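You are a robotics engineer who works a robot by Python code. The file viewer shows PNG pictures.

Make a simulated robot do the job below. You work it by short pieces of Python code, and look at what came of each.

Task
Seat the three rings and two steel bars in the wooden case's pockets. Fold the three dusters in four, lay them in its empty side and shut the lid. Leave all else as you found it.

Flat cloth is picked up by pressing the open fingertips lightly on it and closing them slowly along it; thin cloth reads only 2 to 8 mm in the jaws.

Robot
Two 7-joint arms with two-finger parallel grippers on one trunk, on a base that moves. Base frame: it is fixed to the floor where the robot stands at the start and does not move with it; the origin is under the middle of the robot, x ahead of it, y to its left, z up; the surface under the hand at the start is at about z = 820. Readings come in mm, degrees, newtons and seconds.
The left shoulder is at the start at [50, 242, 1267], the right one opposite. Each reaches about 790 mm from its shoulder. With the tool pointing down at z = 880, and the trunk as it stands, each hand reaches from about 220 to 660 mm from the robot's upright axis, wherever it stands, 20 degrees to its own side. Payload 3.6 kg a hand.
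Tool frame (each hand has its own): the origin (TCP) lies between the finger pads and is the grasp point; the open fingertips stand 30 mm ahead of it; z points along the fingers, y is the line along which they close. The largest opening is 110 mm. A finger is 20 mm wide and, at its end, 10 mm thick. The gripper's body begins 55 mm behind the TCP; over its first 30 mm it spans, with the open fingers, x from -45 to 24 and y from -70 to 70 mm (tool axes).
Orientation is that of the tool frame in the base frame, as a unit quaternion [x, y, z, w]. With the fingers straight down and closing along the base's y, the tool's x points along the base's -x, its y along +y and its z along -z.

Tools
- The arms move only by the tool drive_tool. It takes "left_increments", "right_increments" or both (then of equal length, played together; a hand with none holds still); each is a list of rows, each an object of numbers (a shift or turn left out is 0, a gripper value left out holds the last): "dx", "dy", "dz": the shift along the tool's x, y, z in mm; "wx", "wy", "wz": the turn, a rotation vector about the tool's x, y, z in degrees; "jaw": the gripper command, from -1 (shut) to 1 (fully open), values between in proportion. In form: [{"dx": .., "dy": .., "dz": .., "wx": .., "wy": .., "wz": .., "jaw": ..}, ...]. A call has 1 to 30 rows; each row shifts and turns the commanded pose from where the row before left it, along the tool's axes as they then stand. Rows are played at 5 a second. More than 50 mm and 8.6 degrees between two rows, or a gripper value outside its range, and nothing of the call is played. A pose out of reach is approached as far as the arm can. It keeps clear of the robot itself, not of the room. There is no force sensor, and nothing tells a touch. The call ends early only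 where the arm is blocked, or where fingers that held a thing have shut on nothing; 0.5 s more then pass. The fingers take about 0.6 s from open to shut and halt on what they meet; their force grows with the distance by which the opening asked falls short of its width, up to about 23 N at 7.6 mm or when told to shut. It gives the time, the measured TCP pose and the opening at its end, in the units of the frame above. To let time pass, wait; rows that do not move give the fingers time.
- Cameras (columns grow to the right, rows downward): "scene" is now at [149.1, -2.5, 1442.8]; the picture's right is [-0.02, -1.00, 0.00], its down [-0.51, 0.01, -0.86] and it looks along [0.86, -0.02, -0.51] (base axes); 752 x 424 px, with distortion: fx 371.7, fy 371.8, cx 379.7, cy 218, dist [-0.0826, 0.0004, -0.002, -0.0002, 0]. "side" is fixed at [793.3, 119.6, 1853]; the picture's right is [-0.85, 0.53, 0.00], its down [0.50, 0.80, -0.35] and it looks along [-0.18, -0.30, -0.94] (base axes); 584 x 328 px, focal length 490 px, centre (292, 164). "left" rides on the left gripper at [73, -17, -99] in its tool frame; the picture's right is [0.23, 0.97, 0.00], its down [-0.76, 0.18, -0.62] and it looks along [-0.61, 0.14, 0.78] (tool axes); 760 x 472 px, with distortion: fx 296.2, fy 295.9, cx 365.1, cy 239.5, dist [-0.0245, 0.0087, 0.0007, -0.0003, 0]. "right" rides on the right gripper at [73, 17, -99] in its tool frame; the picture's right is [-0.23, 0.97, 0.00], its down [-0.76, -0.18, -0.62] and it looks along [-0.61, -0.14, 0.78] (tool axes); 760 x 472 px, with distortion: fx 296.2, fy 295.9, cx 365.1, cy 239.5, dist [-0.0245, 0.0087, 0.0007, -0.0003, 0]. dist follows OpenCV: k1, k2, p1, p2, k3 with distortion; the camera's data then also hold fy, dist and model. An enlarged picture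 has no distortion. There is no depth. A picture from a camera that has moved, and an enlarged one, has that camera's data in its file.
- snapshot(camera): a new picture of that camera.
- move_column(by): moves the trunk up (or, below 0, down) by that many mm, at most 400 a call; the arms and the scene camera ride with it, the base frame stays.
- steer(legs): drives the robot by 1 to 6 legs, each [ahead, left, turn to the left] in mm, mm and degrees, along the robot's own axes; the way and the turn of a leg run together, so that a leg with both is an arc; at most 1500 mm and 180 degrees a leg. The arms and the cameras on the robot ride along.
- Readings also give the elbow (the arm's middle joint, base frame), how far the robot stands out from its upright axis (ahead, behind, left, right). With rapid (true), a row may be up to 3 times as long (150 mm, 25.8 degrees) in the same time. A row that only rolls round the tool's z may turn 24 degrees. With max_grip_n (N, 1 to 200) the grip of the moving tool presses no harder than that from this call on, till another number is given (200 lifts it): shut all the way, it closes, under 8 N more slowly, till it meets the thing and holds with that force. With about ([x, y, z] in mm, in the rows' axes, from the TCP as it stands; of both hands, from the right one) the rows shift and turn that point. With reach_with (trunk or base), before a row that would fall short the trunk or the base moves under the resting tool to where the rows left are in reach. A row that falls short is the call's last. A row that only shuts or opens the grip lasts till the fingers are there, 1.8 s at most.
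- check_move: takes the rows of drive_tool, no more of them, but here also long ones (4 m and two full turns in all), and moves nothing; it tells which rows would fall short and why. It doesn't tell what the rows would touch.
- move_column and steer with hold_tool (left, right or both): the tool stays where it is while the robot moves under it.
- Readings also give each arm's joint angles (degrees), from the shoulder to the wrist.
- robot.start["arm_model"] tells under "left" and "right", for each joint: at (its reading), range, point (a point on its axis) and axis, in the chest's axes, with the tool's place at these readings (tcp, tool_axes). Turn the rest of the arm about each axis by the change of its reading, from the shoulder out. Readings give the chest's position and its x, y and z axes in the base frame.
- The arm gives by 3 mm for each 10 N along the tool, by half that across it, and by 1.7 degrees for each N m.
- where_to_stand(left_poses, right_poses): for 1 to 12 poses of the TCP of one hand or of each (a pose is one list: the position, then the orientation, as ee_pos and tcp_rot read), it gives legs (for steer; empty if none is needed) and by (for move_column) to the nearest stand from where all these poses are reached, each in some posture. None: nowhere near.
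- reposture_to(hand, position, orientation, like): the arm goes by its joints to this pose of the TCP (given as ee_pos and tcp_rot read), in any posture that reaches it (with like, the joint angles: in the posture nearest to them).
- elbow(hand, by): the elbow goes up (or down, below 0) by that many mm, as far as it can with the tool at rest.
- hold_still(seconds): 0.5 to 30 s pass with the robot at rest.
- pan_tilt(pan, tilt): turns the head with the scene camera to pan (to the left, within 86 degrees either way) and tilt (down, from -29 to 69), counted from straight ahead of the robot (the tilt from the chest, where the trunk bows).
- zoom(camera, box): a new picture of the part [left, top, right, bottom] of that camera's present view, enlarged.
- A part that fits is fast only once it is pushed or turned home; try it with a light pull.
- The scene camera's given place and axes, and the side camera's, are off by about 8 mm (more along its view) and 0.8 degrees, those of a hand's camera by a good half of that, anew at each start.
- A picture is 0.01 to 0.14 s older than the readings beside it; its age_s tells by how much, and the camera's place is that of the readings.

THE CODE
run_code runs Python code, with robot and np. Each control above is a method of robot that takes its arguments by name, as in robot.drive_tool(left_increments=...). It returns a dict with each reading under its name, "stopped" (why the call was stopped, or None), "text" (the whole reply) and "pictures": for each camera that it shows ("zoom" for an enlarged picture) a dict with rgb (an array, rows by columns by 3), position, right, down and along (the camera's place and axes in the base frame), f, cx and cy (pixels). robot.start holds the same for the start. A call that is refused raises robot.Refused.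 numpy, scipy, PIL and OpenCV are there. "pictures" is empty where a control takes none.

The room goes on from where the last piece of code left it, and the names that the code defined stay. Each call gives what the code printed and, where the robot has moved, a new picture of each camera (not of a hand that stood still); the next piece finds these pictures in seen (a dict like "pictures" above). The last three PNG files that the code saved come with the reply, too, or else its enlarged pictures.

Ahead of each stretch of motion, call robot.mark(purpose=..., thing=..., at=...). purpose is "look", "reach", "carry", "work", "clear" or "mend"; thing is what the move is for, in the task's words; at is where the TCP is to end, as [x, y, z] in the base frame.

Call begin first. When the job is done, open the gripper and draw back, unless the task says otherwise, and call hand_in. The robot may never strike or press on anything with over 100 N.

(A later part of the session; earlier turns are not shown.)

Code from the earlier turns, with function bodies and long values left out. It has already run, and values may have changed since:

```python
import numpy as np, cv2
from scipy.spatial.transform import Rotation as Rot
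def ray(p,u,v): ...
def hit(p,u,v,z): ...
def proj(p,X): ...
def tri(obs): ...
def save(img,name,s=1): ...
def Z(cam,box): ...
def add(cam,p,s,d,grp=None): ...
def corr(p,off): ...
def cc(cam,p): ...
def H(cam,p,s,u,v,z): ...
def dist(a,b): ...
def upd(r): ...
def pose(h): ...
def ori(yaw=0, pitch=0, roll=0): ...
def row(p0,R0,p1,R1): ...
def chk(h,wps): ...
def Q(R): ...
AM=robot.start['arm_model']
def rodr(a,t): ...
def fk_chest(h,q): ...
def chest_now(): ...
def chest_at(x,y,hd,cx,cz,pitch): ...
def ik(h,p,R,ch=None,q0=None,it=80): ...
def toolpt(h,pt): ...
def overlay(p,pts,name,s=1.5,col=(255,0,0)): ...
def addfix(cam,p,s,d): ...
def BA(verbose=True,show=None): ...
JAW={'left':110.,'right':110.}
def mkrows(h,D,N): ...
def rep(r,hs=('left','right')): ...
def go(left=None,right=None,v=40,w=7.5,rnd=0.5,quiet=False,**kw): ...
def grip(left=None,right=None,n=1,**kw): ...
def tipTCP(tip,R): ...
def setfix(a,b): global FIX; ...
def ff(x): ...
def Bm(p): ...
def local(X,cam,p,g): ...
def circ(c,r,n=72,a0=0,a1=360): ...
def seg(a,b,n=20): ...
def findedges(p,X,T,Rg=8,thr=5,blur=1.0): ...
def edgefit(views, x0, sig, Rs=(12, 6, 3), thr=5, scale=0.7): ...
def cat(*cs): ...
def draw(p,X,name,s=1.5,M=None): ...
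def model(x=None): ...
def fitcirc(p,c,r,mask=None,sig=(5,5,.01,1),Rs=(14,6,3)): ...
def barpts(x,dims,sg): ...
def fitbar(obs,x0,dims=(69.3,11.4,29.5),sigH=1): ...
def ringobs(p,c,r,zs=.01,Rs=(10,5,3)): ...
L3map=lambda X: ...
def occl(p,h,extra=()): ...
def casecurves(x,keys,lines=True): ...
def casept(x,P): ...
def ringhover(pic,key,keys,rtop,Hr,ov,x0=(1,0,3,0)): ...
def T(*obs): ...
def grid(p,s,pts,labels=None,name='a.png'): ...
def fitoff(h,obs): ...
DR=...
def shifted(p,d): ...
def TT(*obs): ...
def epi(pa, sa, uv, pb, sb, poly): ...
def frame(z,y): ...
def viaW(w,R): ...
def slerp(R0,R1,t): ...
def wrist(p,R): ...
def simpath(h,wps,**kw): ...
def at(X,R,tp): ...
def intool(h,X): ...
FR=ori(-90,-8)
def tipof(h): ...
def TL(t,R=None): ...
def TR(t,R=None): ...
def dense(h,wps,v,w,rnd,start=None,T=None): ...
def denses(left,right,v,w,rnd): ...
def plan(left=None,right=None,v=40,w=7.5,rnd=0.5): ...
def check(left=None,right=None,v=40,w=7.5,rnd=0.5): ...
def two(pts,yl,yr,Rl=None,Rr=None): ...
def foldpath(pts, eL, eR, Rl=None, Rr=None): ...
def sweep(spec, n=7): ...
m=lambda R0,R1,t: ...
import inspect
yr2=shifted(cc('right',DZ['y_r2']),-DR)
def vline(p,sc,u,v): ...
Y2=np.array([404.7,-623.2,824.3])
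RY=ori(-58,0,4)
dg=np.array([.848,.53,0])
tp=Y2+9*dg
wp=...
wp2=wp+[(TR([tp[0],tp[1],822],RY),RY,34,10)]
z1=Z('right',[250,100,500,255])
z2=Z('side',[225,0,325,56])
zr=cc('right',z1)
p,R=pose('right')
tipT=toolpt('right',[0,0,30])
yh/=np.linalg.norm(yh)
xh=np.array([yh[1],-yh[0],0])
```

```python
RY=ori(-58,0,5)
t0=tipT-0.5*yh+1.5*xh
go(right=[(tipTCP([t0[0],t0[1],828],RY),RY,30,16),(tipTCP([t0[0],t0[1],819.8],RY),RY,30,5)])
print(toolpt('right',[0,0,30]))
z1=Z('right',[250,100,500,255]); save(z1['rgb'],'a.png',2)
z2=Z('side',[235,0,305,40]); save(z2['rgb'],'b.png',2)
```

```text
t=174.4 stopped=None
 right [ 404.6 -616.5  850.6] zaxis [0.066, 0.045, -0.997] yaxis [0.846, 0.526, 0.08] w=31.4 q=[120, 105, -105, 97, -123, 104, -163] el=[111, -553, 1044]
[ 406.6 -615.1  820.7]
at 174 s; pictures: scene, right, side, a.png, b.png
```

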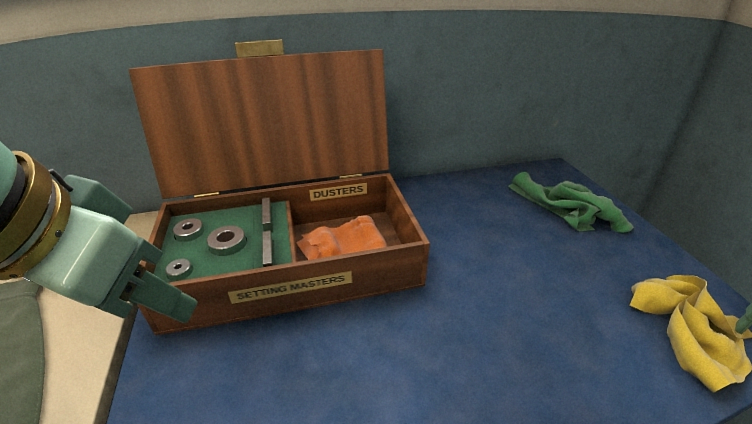

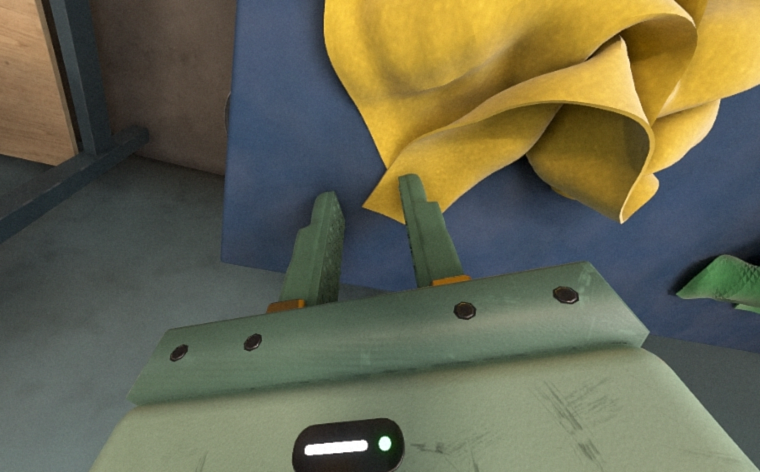

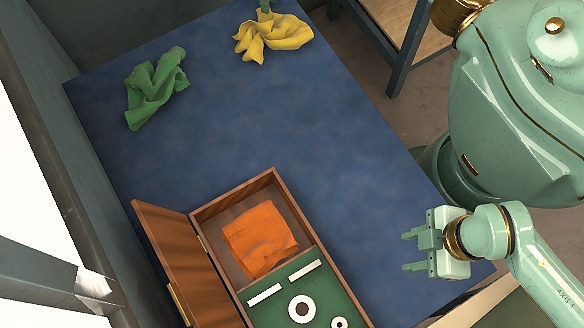

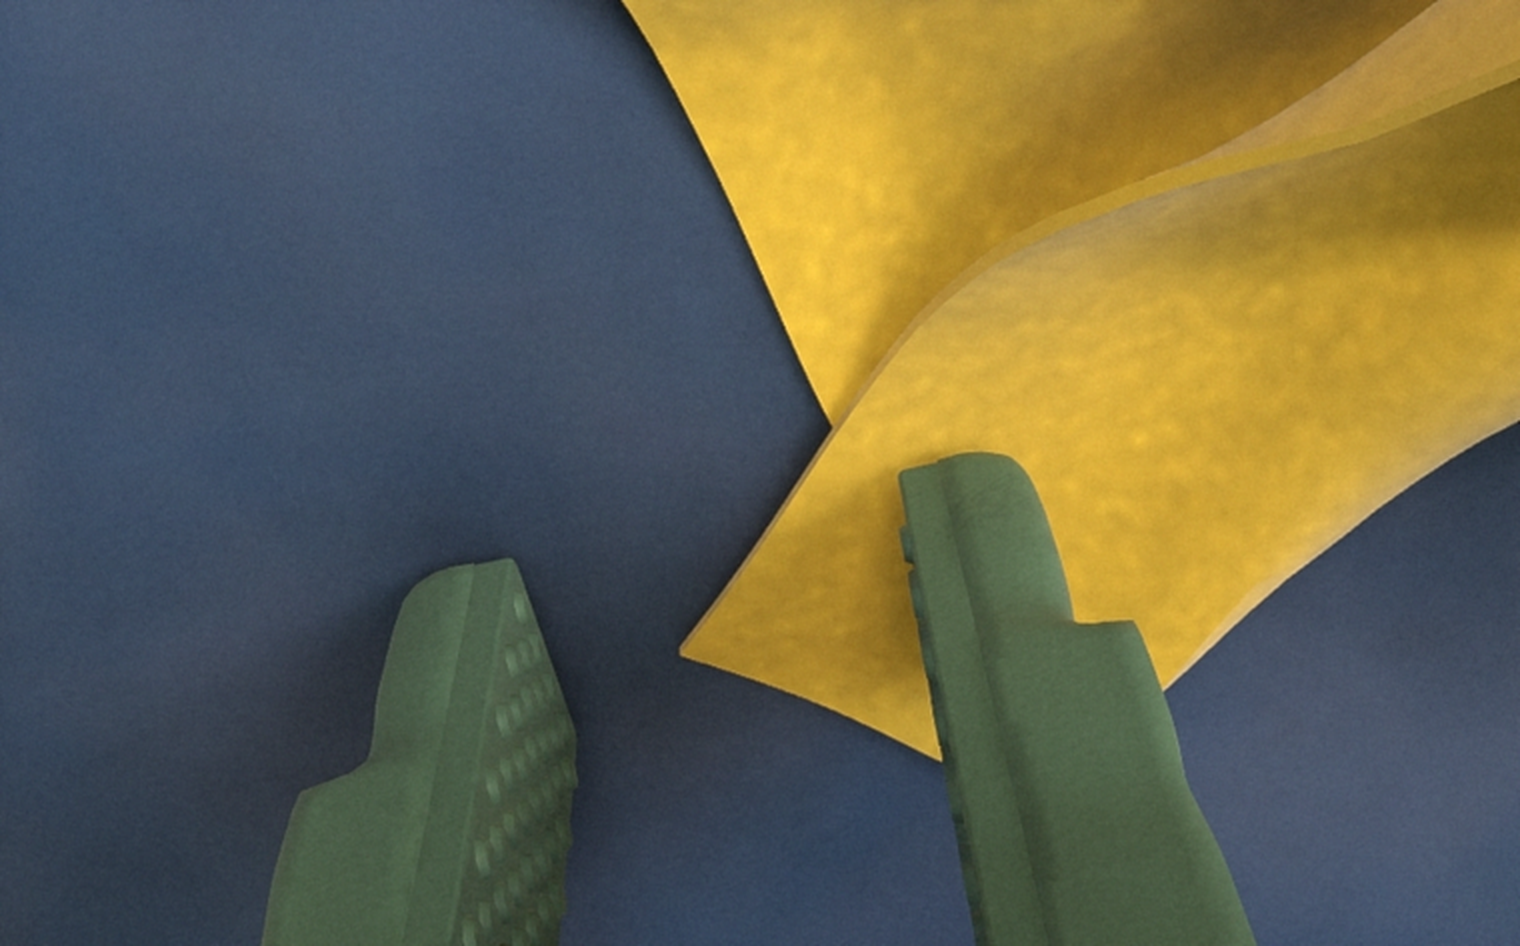

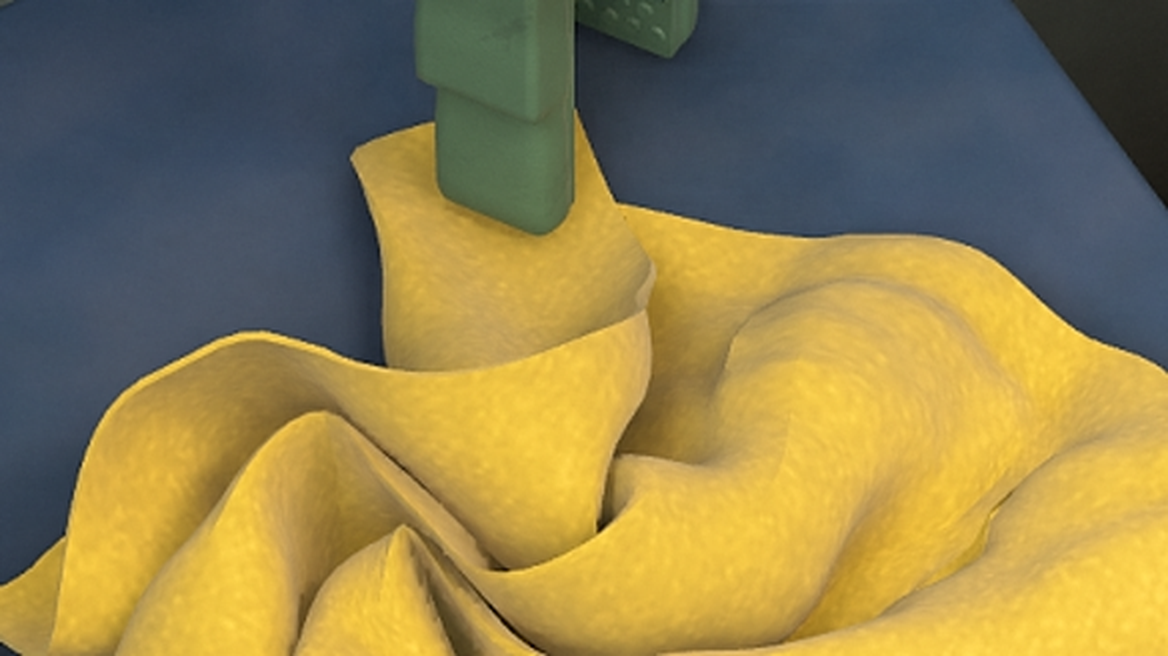

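```python
JAW['right']=31
sweep({'right':(1,-0.8,-0.8)},n=6)
z1=Z('right',[250,100,500,255]); save(z1['rgb'],'a.png',2)
z2=Z('side',[235,0,305,40]); save(z2['rgb'],'b.png',2)
```

```text
t=176.5 stopped=None
 right [ 415.8 -610.2  850.4] zaxis [0.072, 0.047, -0.996] yaxis [0.846, 0.526, 0.086] w=1.9 q=[121, 103, -106, 98, -123, 104, -162] el=[120, -554, 1043]
at 177 s; pictures: scene, right, side, a.png, b.png
```

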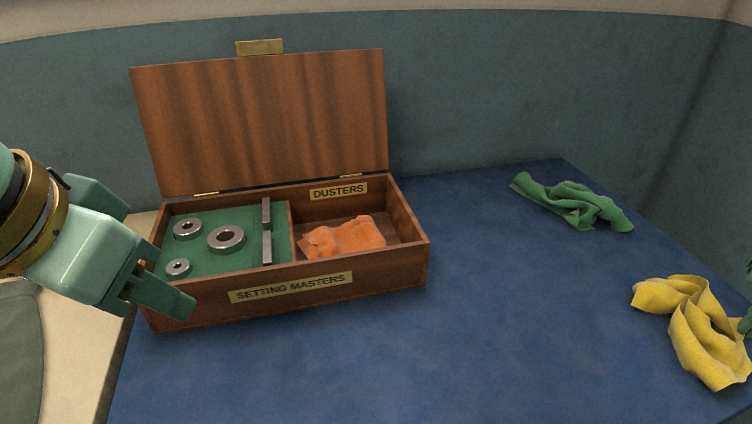

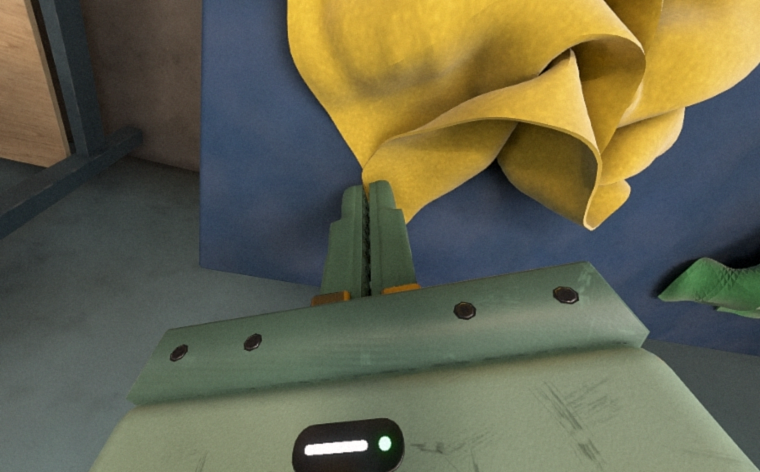

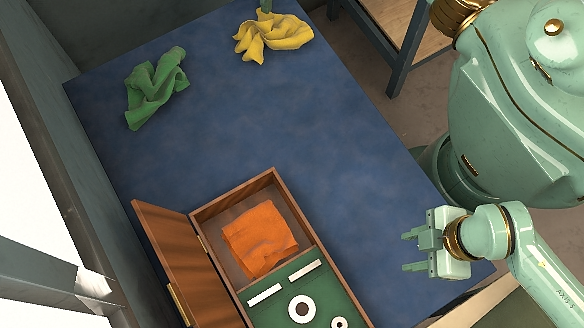

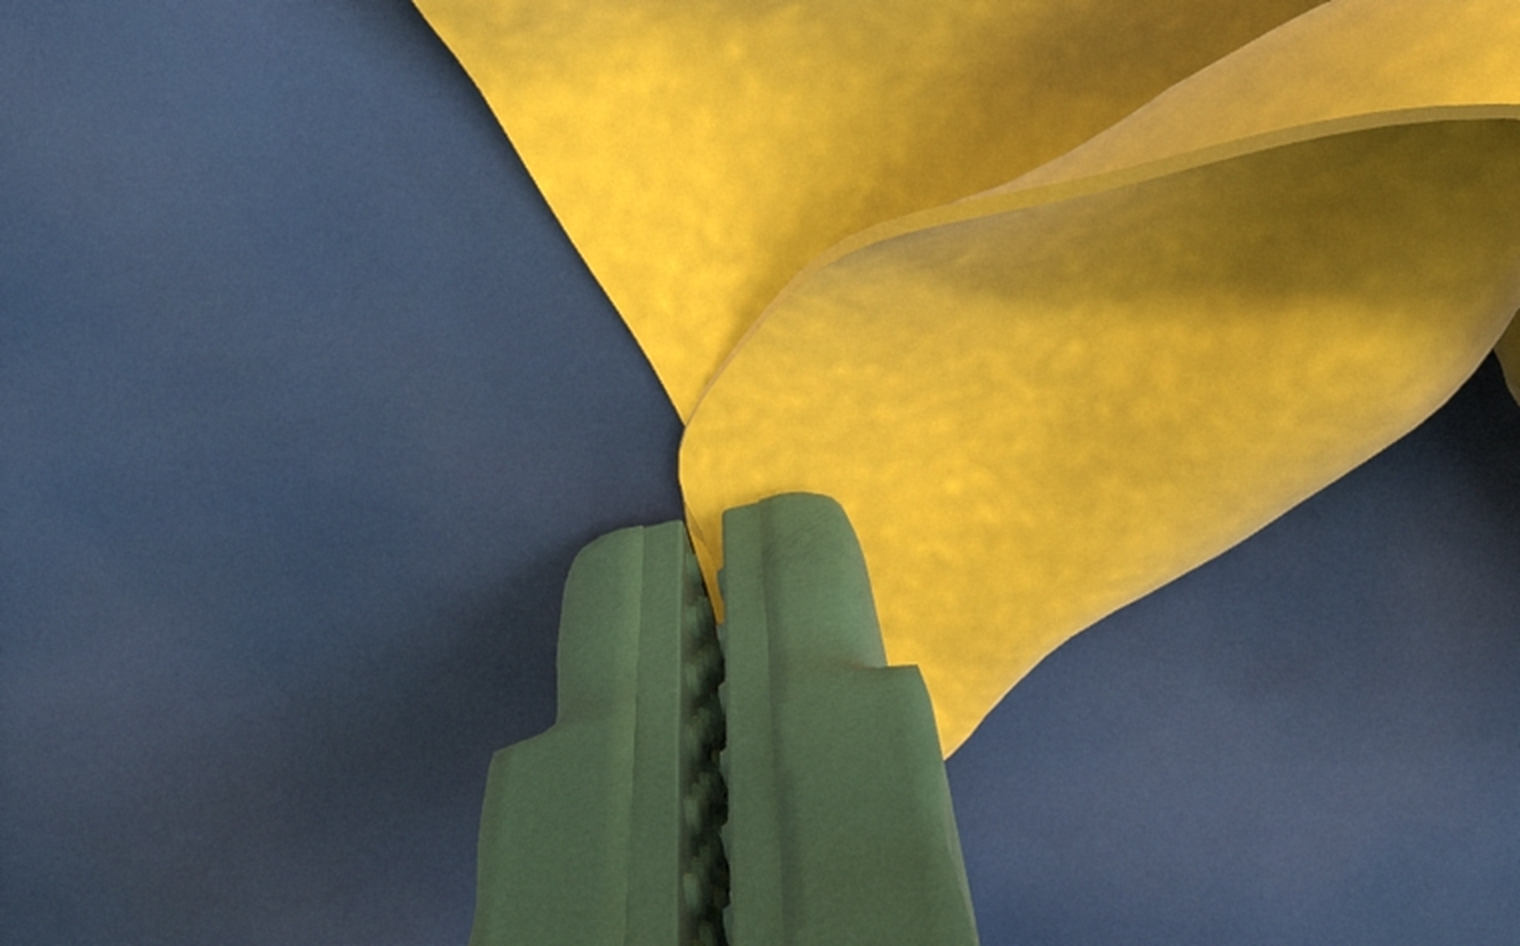

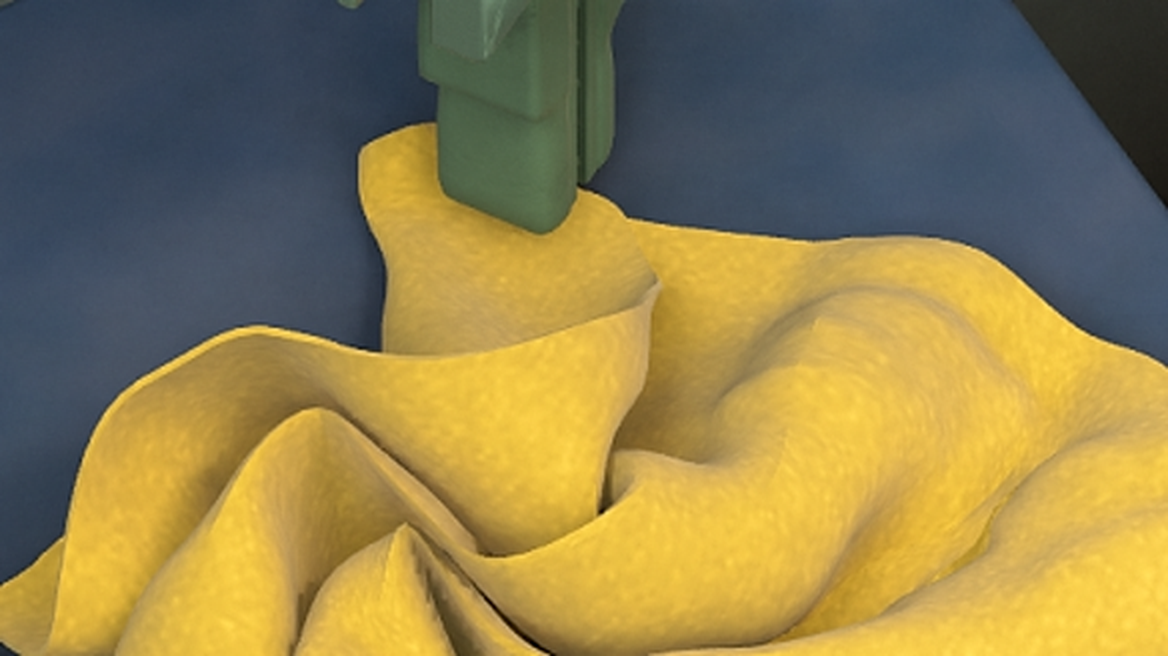

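```python
print(AM['right']['range'])
def liftwps(Re,end=(495,-165,1140)):
    t=tipof('right')
    R1=slerp(RY,Re,0.15);R2=slerp(RY,Re,0.55)
    return [(TR(t+[3,6,45],RY),RY,0,18),(TR([445,-545,1040],R1),R1,0,32),(TR([480,-400,1172],R2),R2,0,32),(TR([end[0],end[1]-25,1176],Re),Re,0,30),(TR(end,Re),Re,0,14)]
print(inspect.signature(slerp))
for Re in [ori(-60,0,0),ori(-60,0,20),ori(-60,-10,20),ori(-70,-8,15),FR]:
    simpath('right',liftwps(Re))
```

```text
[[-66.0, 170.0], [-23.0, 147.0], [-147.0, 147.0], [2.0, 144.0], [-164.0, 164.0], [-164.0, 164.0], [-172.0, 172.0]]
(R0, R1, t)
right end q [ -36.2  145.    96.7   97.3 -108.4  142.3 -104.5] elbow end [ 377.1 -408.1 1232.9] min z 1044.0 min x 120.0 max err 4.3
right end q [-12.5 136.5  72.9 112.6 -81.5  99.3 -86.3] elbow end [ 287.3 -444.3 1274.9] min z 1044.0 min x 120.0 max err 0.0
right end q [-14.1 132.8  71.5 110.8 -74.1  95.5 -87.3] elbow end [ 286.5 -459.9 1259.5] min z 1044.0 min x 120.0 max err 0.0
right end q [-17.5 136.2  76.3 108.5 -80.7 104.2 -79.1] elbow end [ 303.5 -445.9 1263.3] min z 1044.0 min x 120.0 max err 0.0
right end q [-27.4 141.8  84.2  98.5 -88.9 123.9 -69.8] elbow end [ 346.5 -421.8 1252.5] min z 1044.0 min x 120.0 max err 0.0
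at 177 s; pictures: none, as the robot has not moved
```

```python
Re=ori(-68,-8,15)
wp=liftwps(Re)
if check(right=wp):
    robot.mark(purpose='carry',thing='yellow duster',at=[float(x) for x in wp[-1][0]])
    go(right=wp)
    print(tipof('right'))
```

```text
27 rows: every row is in reach
t=182.6 stopped=None
 right [ 486.6 -167.1 1160.8] zaxis [0.183, 0.217, -0.959] yaxis [0.911, 0.329, 0.249] w=1.9 q=[-10, 138, 66, 108, -72, 97, -83] el=[284, -437, 1283]
[ 496.5 -164.1 1135.9]
at 183 s; pictures: scene, right, side
```

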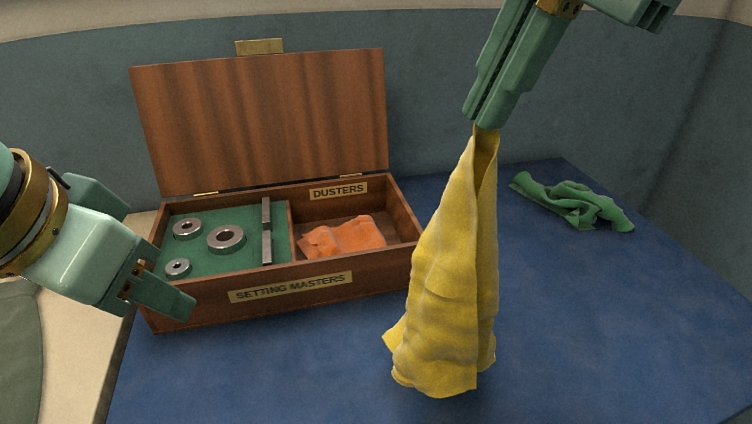

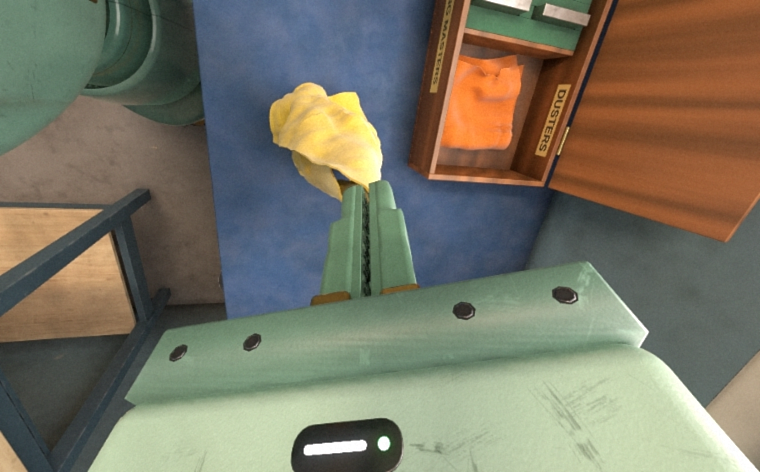

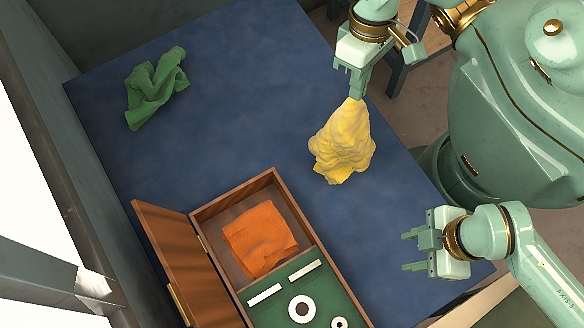

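```python
za=Z('scene',[300,240,600,410]); save(za['rgb'],'a.png',2)
zb=Z('side',[255,90,430,190]); save(zb['rgb'],'b.png',2)
zc=Z('right',[220,65,440,205]); save(zc['rgb'],'c.png',2)
zl=robot.snapshot(camera='left')['pictures']['left']
print(zl['position'],zl['along'])
```

```text
[ 431.6  143.5 1072.4] [ 0.8 -0.4 -0.5]
at 185 s; pictures: a.png, b.png, c.png
```

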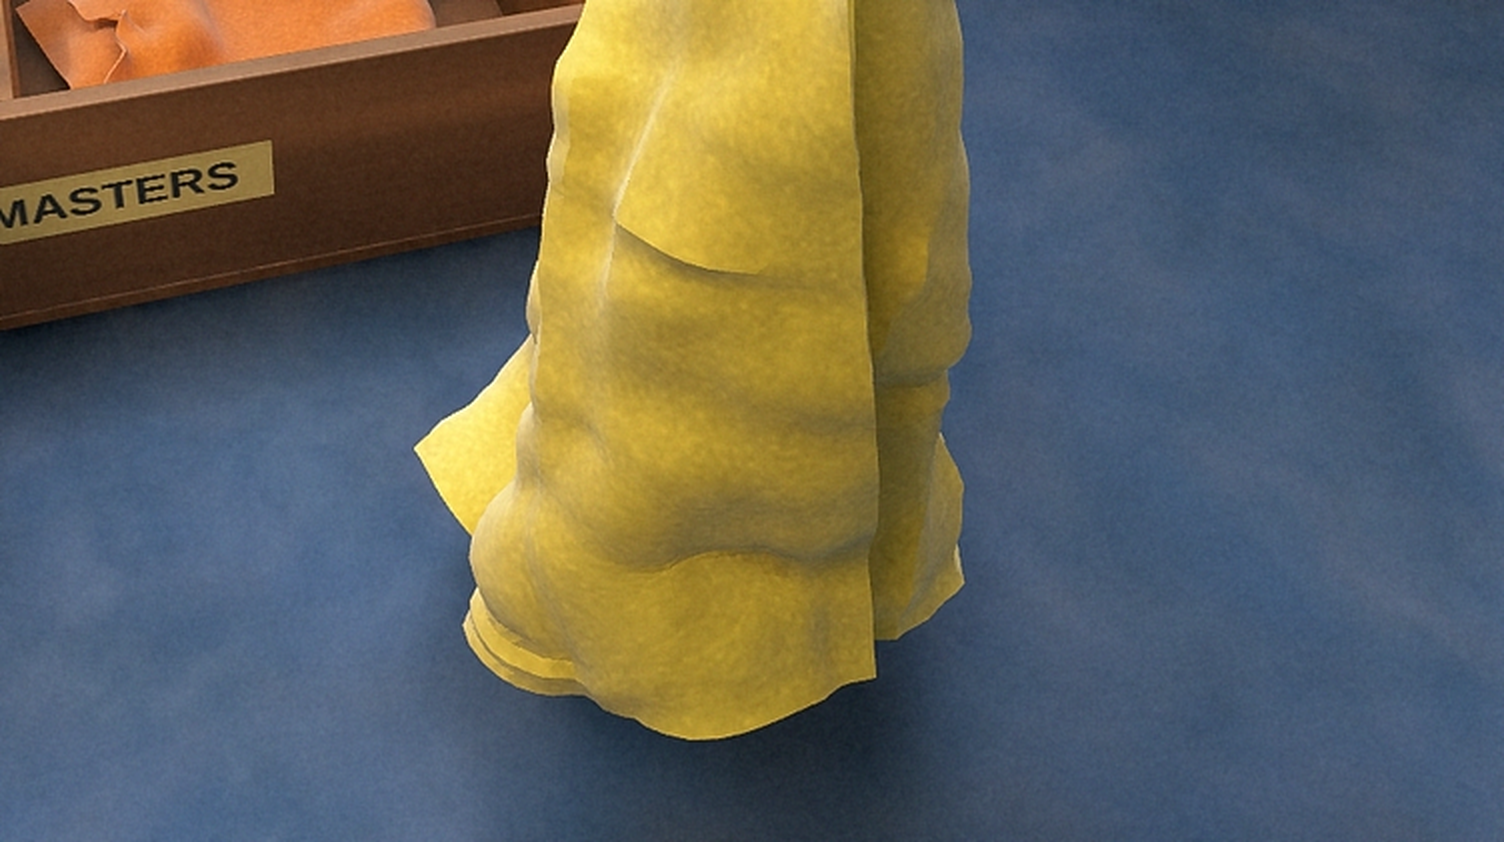

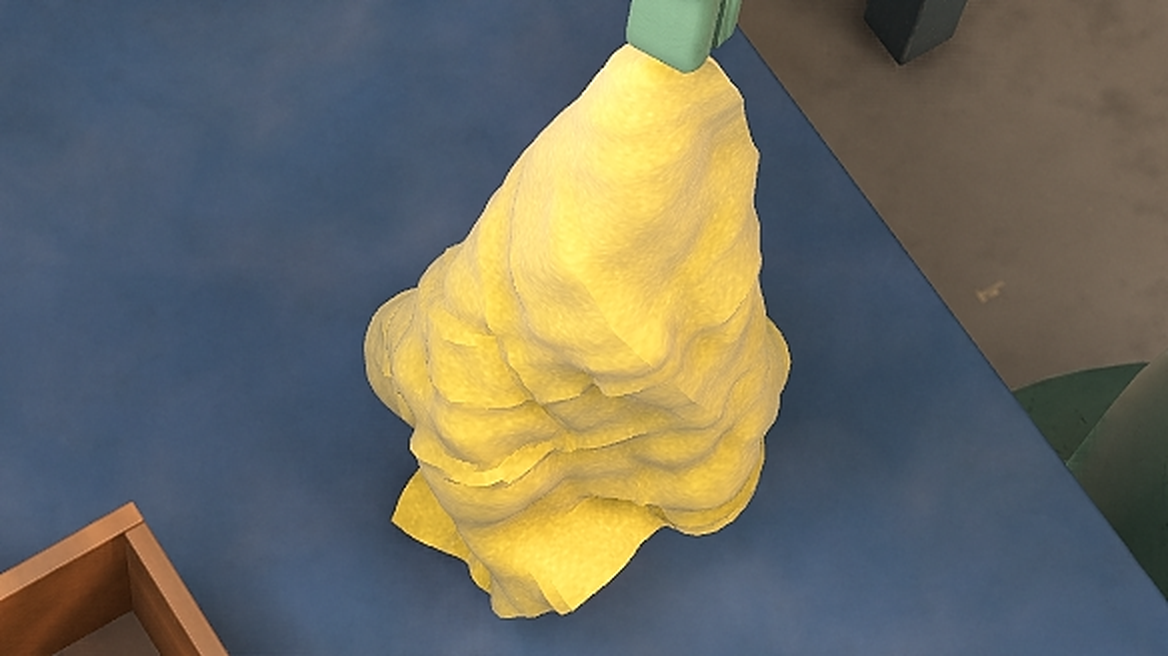

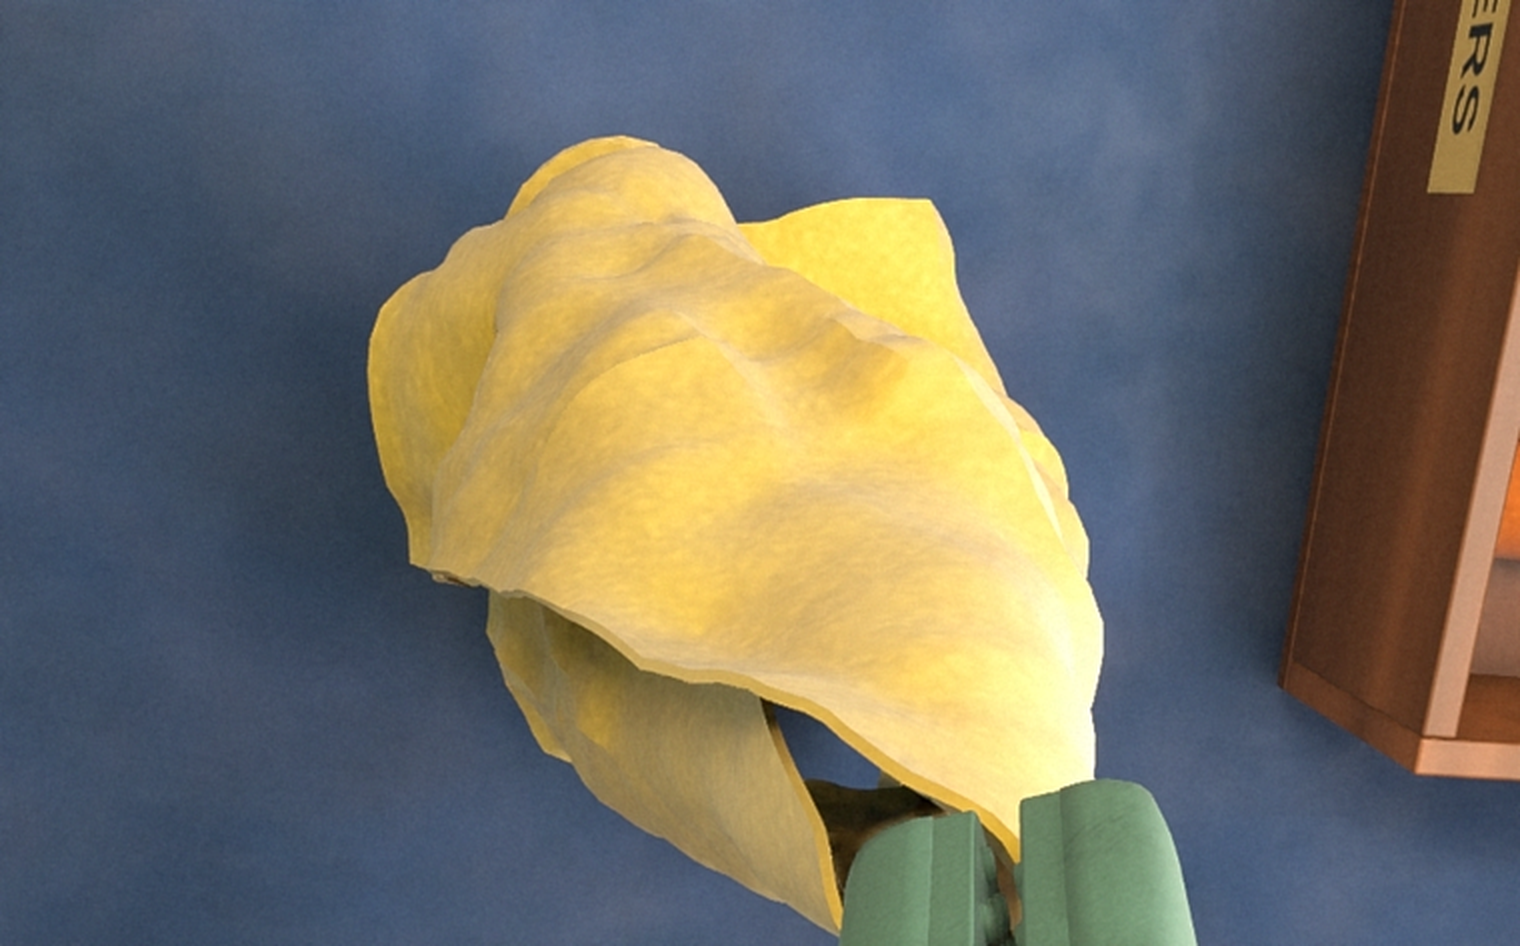

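```python
C1,e=TT((cc('scene',za),2,876,677),(shifted(cc('right',zc),-DR),2,412,564));print(C1,e)
B1,e=TT((cc('scene',za),2,700,739),(shifted(cc('right',zc),-DR),2,380,310));print(B1,e)
print('bottom',TT((cc('scene',za),2,415,448),(shifted(cc('right',zc),-DR),2,931,200),(cc('side',zb),2,568,613)))
t=tipof('right');print('theta',np.degrees(np.arctan2(*(C1-t)[[1,0]])),np.linalg.norm((C1-t)[:2]),np.linalg.norm(C1-t))
p,R0=pose('right')
def rz(R,a): return R*Rot.from_euler('z',a,degrees=True)
wp=[(TR(t+[0,0,36],rz(R0,12)),rz(R0,12),0,18),(TR([503,-152,1172],rz(R0,80)),rz(R0,80),0,18),(TR([505,-150,1172],rz(R0,145)),rz(R0,145),0,18),(TR([505,-150,1143],rz(R0,145)),rz(R0,145),0,12)]
simpath('right',wp);check(right=wp)
for th in [90,60,40,20,0,-30]:
    Rl=ori(th-90,68);c=np.array([505+60*np.cos(np.radians(th)),-150+60*np.sin(np.radians(th)),915])
    print(th,end=' ');simpath('left',[(TL(c-90*Rl.apply([0,0,1])+[0,0,30],Rl),Rl,42),(TL(c,Rl),Rl,42)])
```

```text
[ 438.9 -178.2  900.3] [2.1, 2.1]
[ 434.8 -136.7  905.1] [1.3, 1.3]
bottom (array([ 534.7, -109.3,  871.7]), [1.9, 2.9, 1.3])
theta -166.2148339126019 59.326668133472744 242.92820802698782
right end q [ -7.2 143.   61.4 105.2 -67.7  94.5  60.7] elbow end [ 282.1 -416.9 1300. ] min z 1283.0 min x 270.0 max err 0.0
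25 rows: every row is in reach
90 left end q [ 149.6  -21.  -115.   118.5   98.5  -99.7  170. ] elbow end [ 395.7   93.6 1247.7] min z 1166.0 min x 319.0 max err 30.4
60 left end q [ 134.7   -3.4 -123.   132.2   52.5  -96.6  163.1] elbow end [ 465.8  184.8 1197.6] min z 1166.0 min x 390.0 max err 33.1
40 left end q [ 115.3   19.6 -112.2  129.5   26.5  -66.5  118.6] elbow end [ 491.5  306.  1100.4] min z 1100.0 min x 415.0 max err 28.0
20 left end q [ 86.   27.9 -81.  118.4  51.7 -41.4  46.5] elbow end [465.6 348.3 967.6] min z 968.0 min x 415.0 max err 0.0
0 left end q [ 82.9  22.7 -73.1 101.4 104.2 -41.7 -13.7] elbow end [469.3 322.4 953. ] min z 953.0 min x 415.0 max err 0.0
-30 left end q [ 83.7   3.5 -64.1  66.4 145.  -83.8 -44.1] elbow end [482.3 220.2 955.4] min z 955.0 min x 415.0 max err 0.0
at 185 s; pictures: scene, side
```

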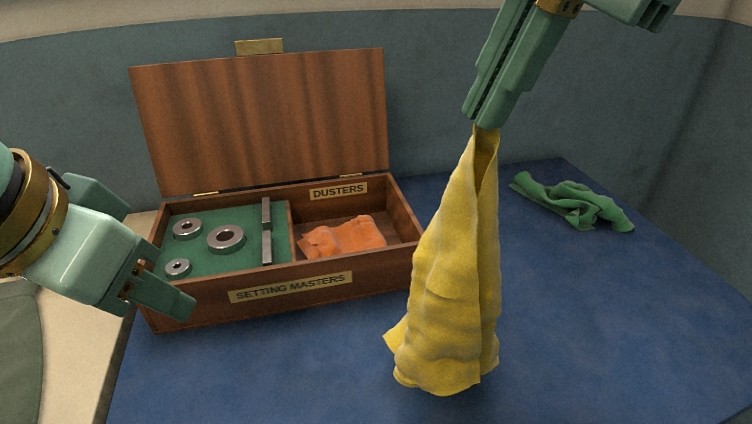

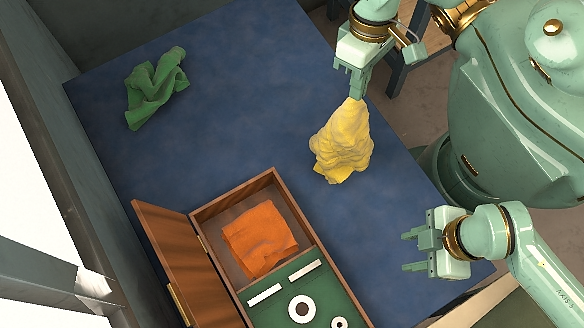

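```python
zl=robot.snapshot(camera='left')['pictures']['left']
print(proj(zl,[[500,-150,900],[500,-150,820],[496,-164,1136]]))
zl2=Z('left',[560,0,760,200]); save(zl2['rgb'],'a.png',2); save(zl['rgb'],'b.png',2)
zb2=Z('side',[255,90,430,190]); save(zb2['rgb'],'c.png',2)
print(H('side',zb,2,392,520,823))
```

```text
[[  98.   130. ]
 [ 139.7   70.7]
 [-204.5  492.3]]
[ 554.7 -179.6  823. ]
at 185 s; pictures: a.png, b.png, c.png
```

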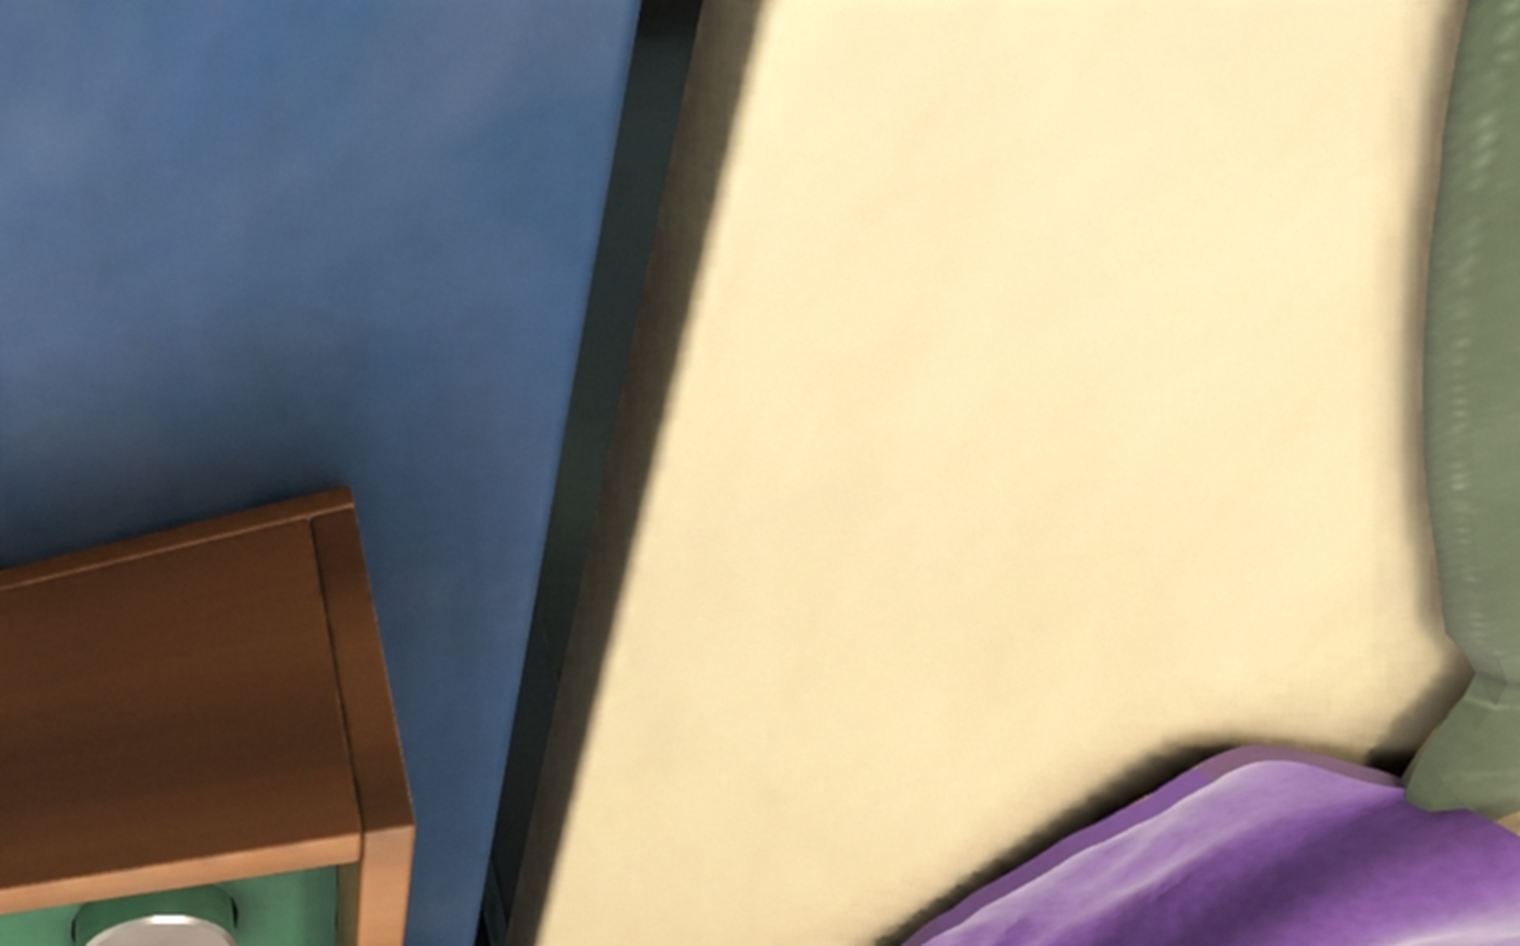

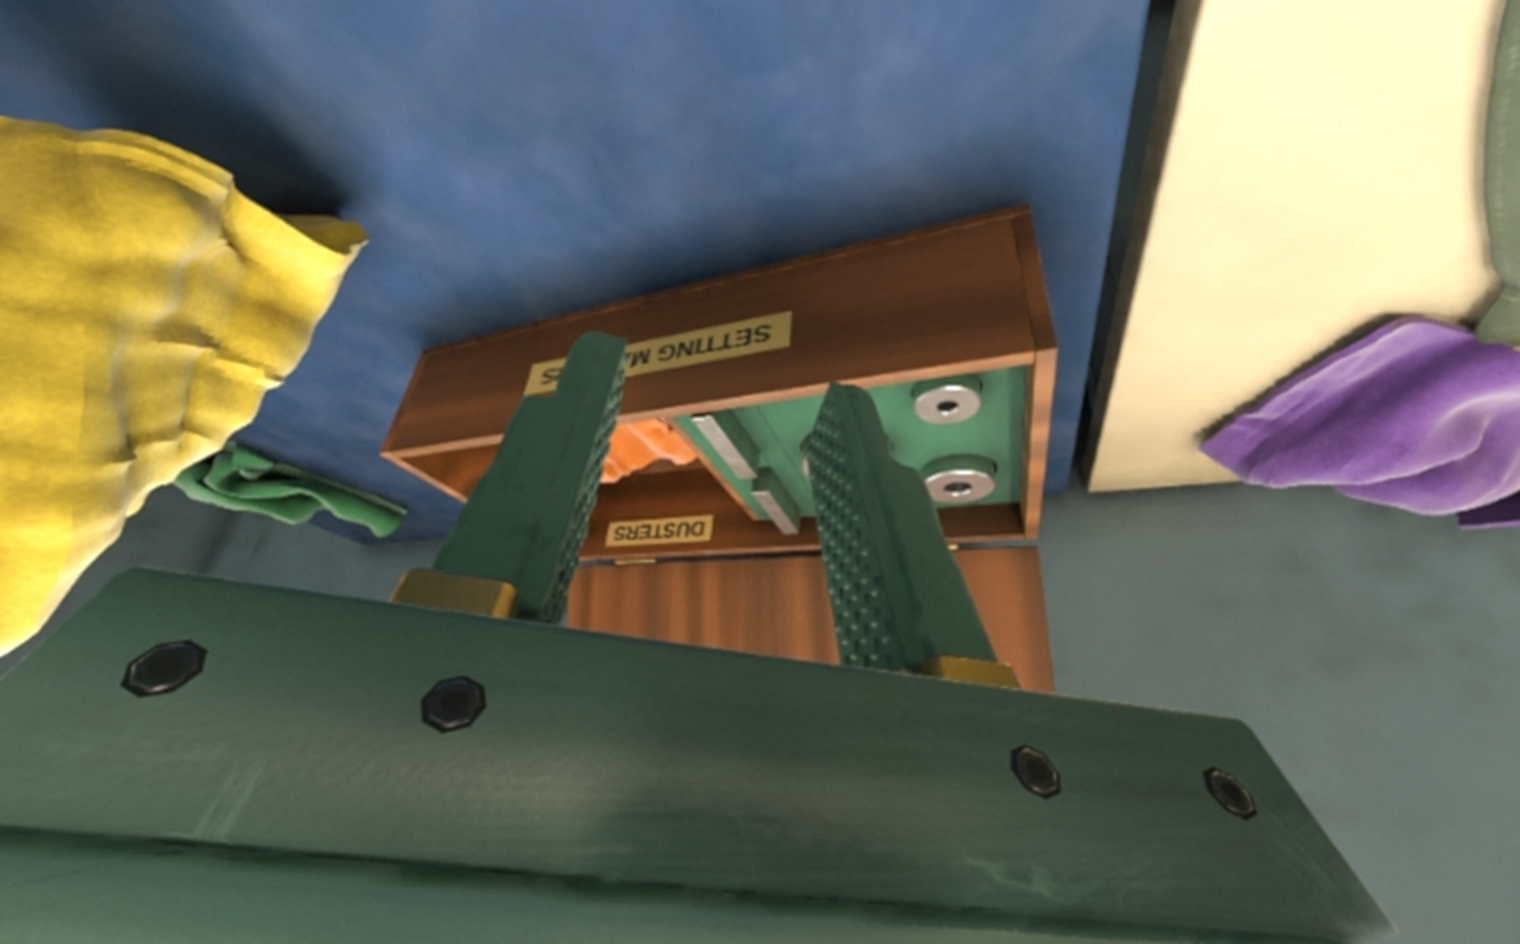

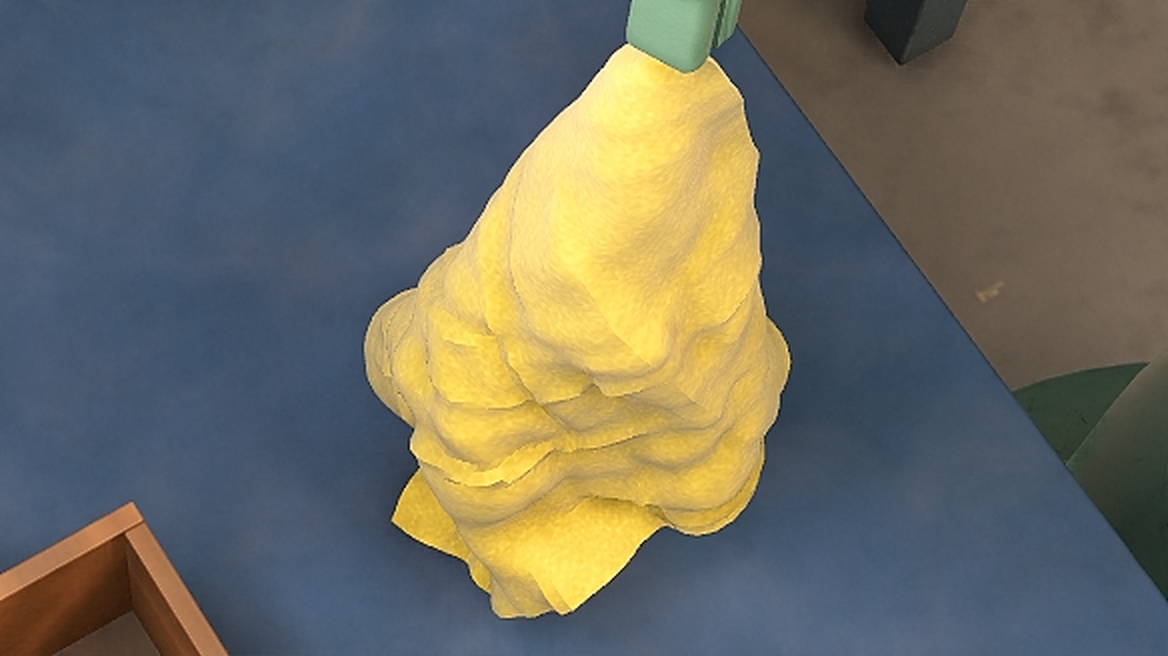

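```python
t=tipof('right');p,R0=pose('right')
wr=[(TR(t+[0,0,34],rz(R0,10)),rz(R0,10),0,17),(TR([495,-160,1171],rz(R0,100)),rz(R0,100),0,18),(TR([493,-158,1171],rz(R0,186)),rz(R0,186),0,18),(TR([493,-158,1143],rz(R0,190)),rz(R0,190),0,12)]
RL1=ori(-86,66);pl,Rl0=pose('left')
wl=[(pl,Rl0,45),(TL([545,60,975],slerp(Rl0,RL1,.5)),slerp(Rl0,RL1,.5),44),(TL([550,15,950],RL1),RL1,42),(TL([550,5,945],RL1),RL1,42)]
simpath('right',wr);simpath('left',wl);check(left=wl,right=wr,w=8)
```

```text
right end q [ -0.1 143.7  53.7 107.6 -61.4  90.9 103.2] elbow end [ 255.2 -414.6 1312.3] min z 1283.0 min x 254.0 max err 0.0
left end q [ 85.   51.5 -70.1 119.8 120.2 -44.  -19.5] elbow end [401.2 457.1 994.4] min z 994.0 min x 391.0 max err 0.0
29 rows: every row is in reach
at 185 s; pictures: scene, side
```

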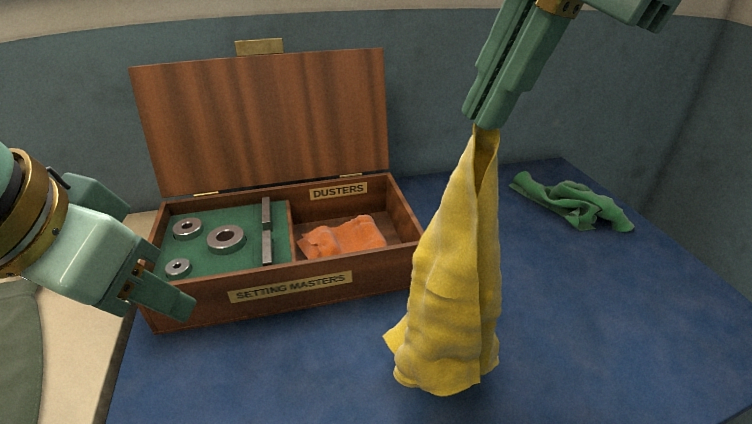

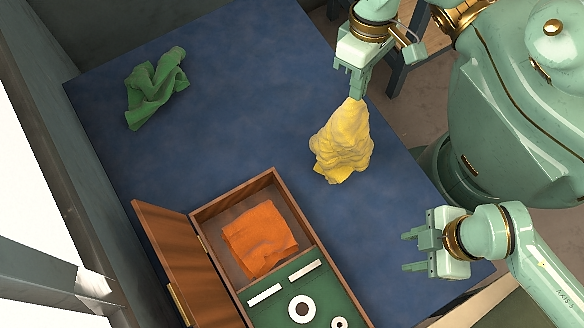

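```python
robot.mark(purpose='reach',thing='yellow duster (second corner)',at=[float(x) for x in wl[-1][0]])
go(left=wl,right=wr,w=8)
print(tipof('left'),tipof('right'))
```

```text
t=191.3 stopped=None
 left [549.4  32.2 959.3] zaxis [0.065, -0.912, -0.405] yaxis [0.997, 0.072, -0.001] w=41.8 q=[86, 52, -71, 120, 120, -43, -20] el=[401, 458, 997]
 right [ 483.5 -160.6 1168. ] zaxis [0.186, 0.216, -0.959] yaxis [-0.96, -0.167, -0.224] w=1.9 q=[-5, 142, 60, 108, -67, 94, 105] el=[269, -424, 1300]
[549.9   5.3 946.1] [ 493.5 -157.6 1143.1]
at 192 s; pictures: scene, right, left, side
```

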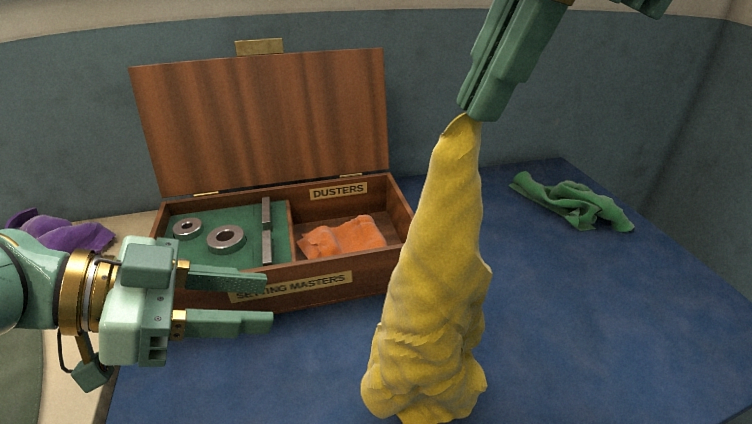

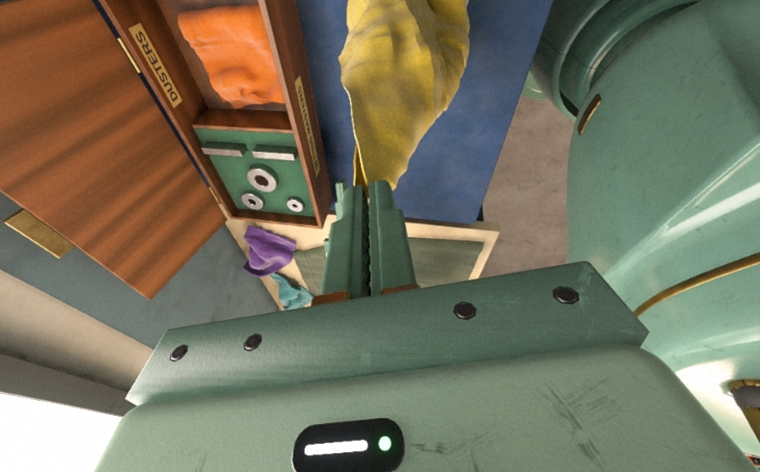

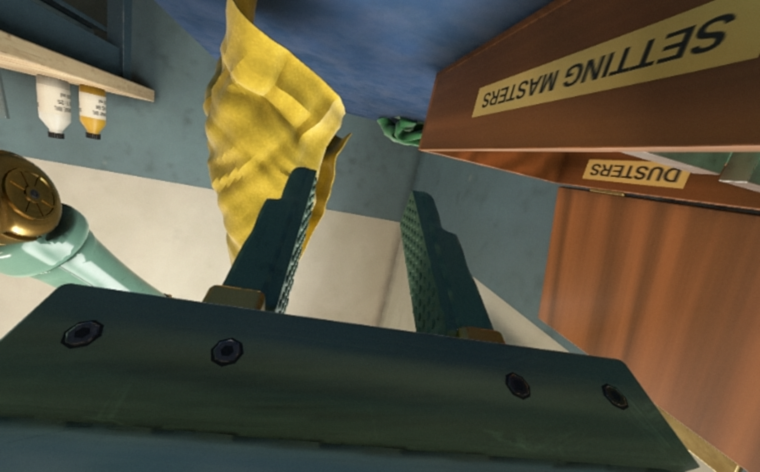

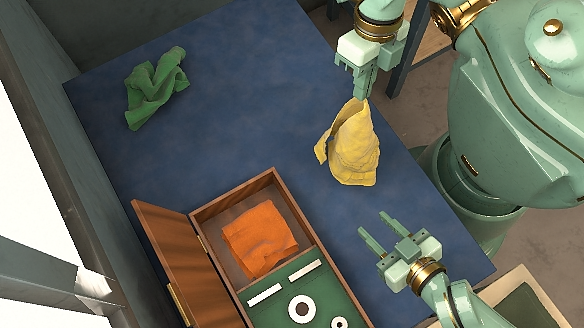

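```python
zc=Z('right',[280,0,520,150]); 
zb=Z('side',[280,95,420,190]); 
zl=Z('left',[230,70,430,220]);
zc=Z('right',[280,0,520,150]);save(zc['rgb'],'c.png',2)
zb=Z('side',[280,95,420,190]); save(zb['rgb'],'b.png',2)
zl=Z('left',[230,70,430,220]); save(zl['rgb'],'a.png',2)
```

```text
at 192 s; pictures: c.png, b.png, a.png
```

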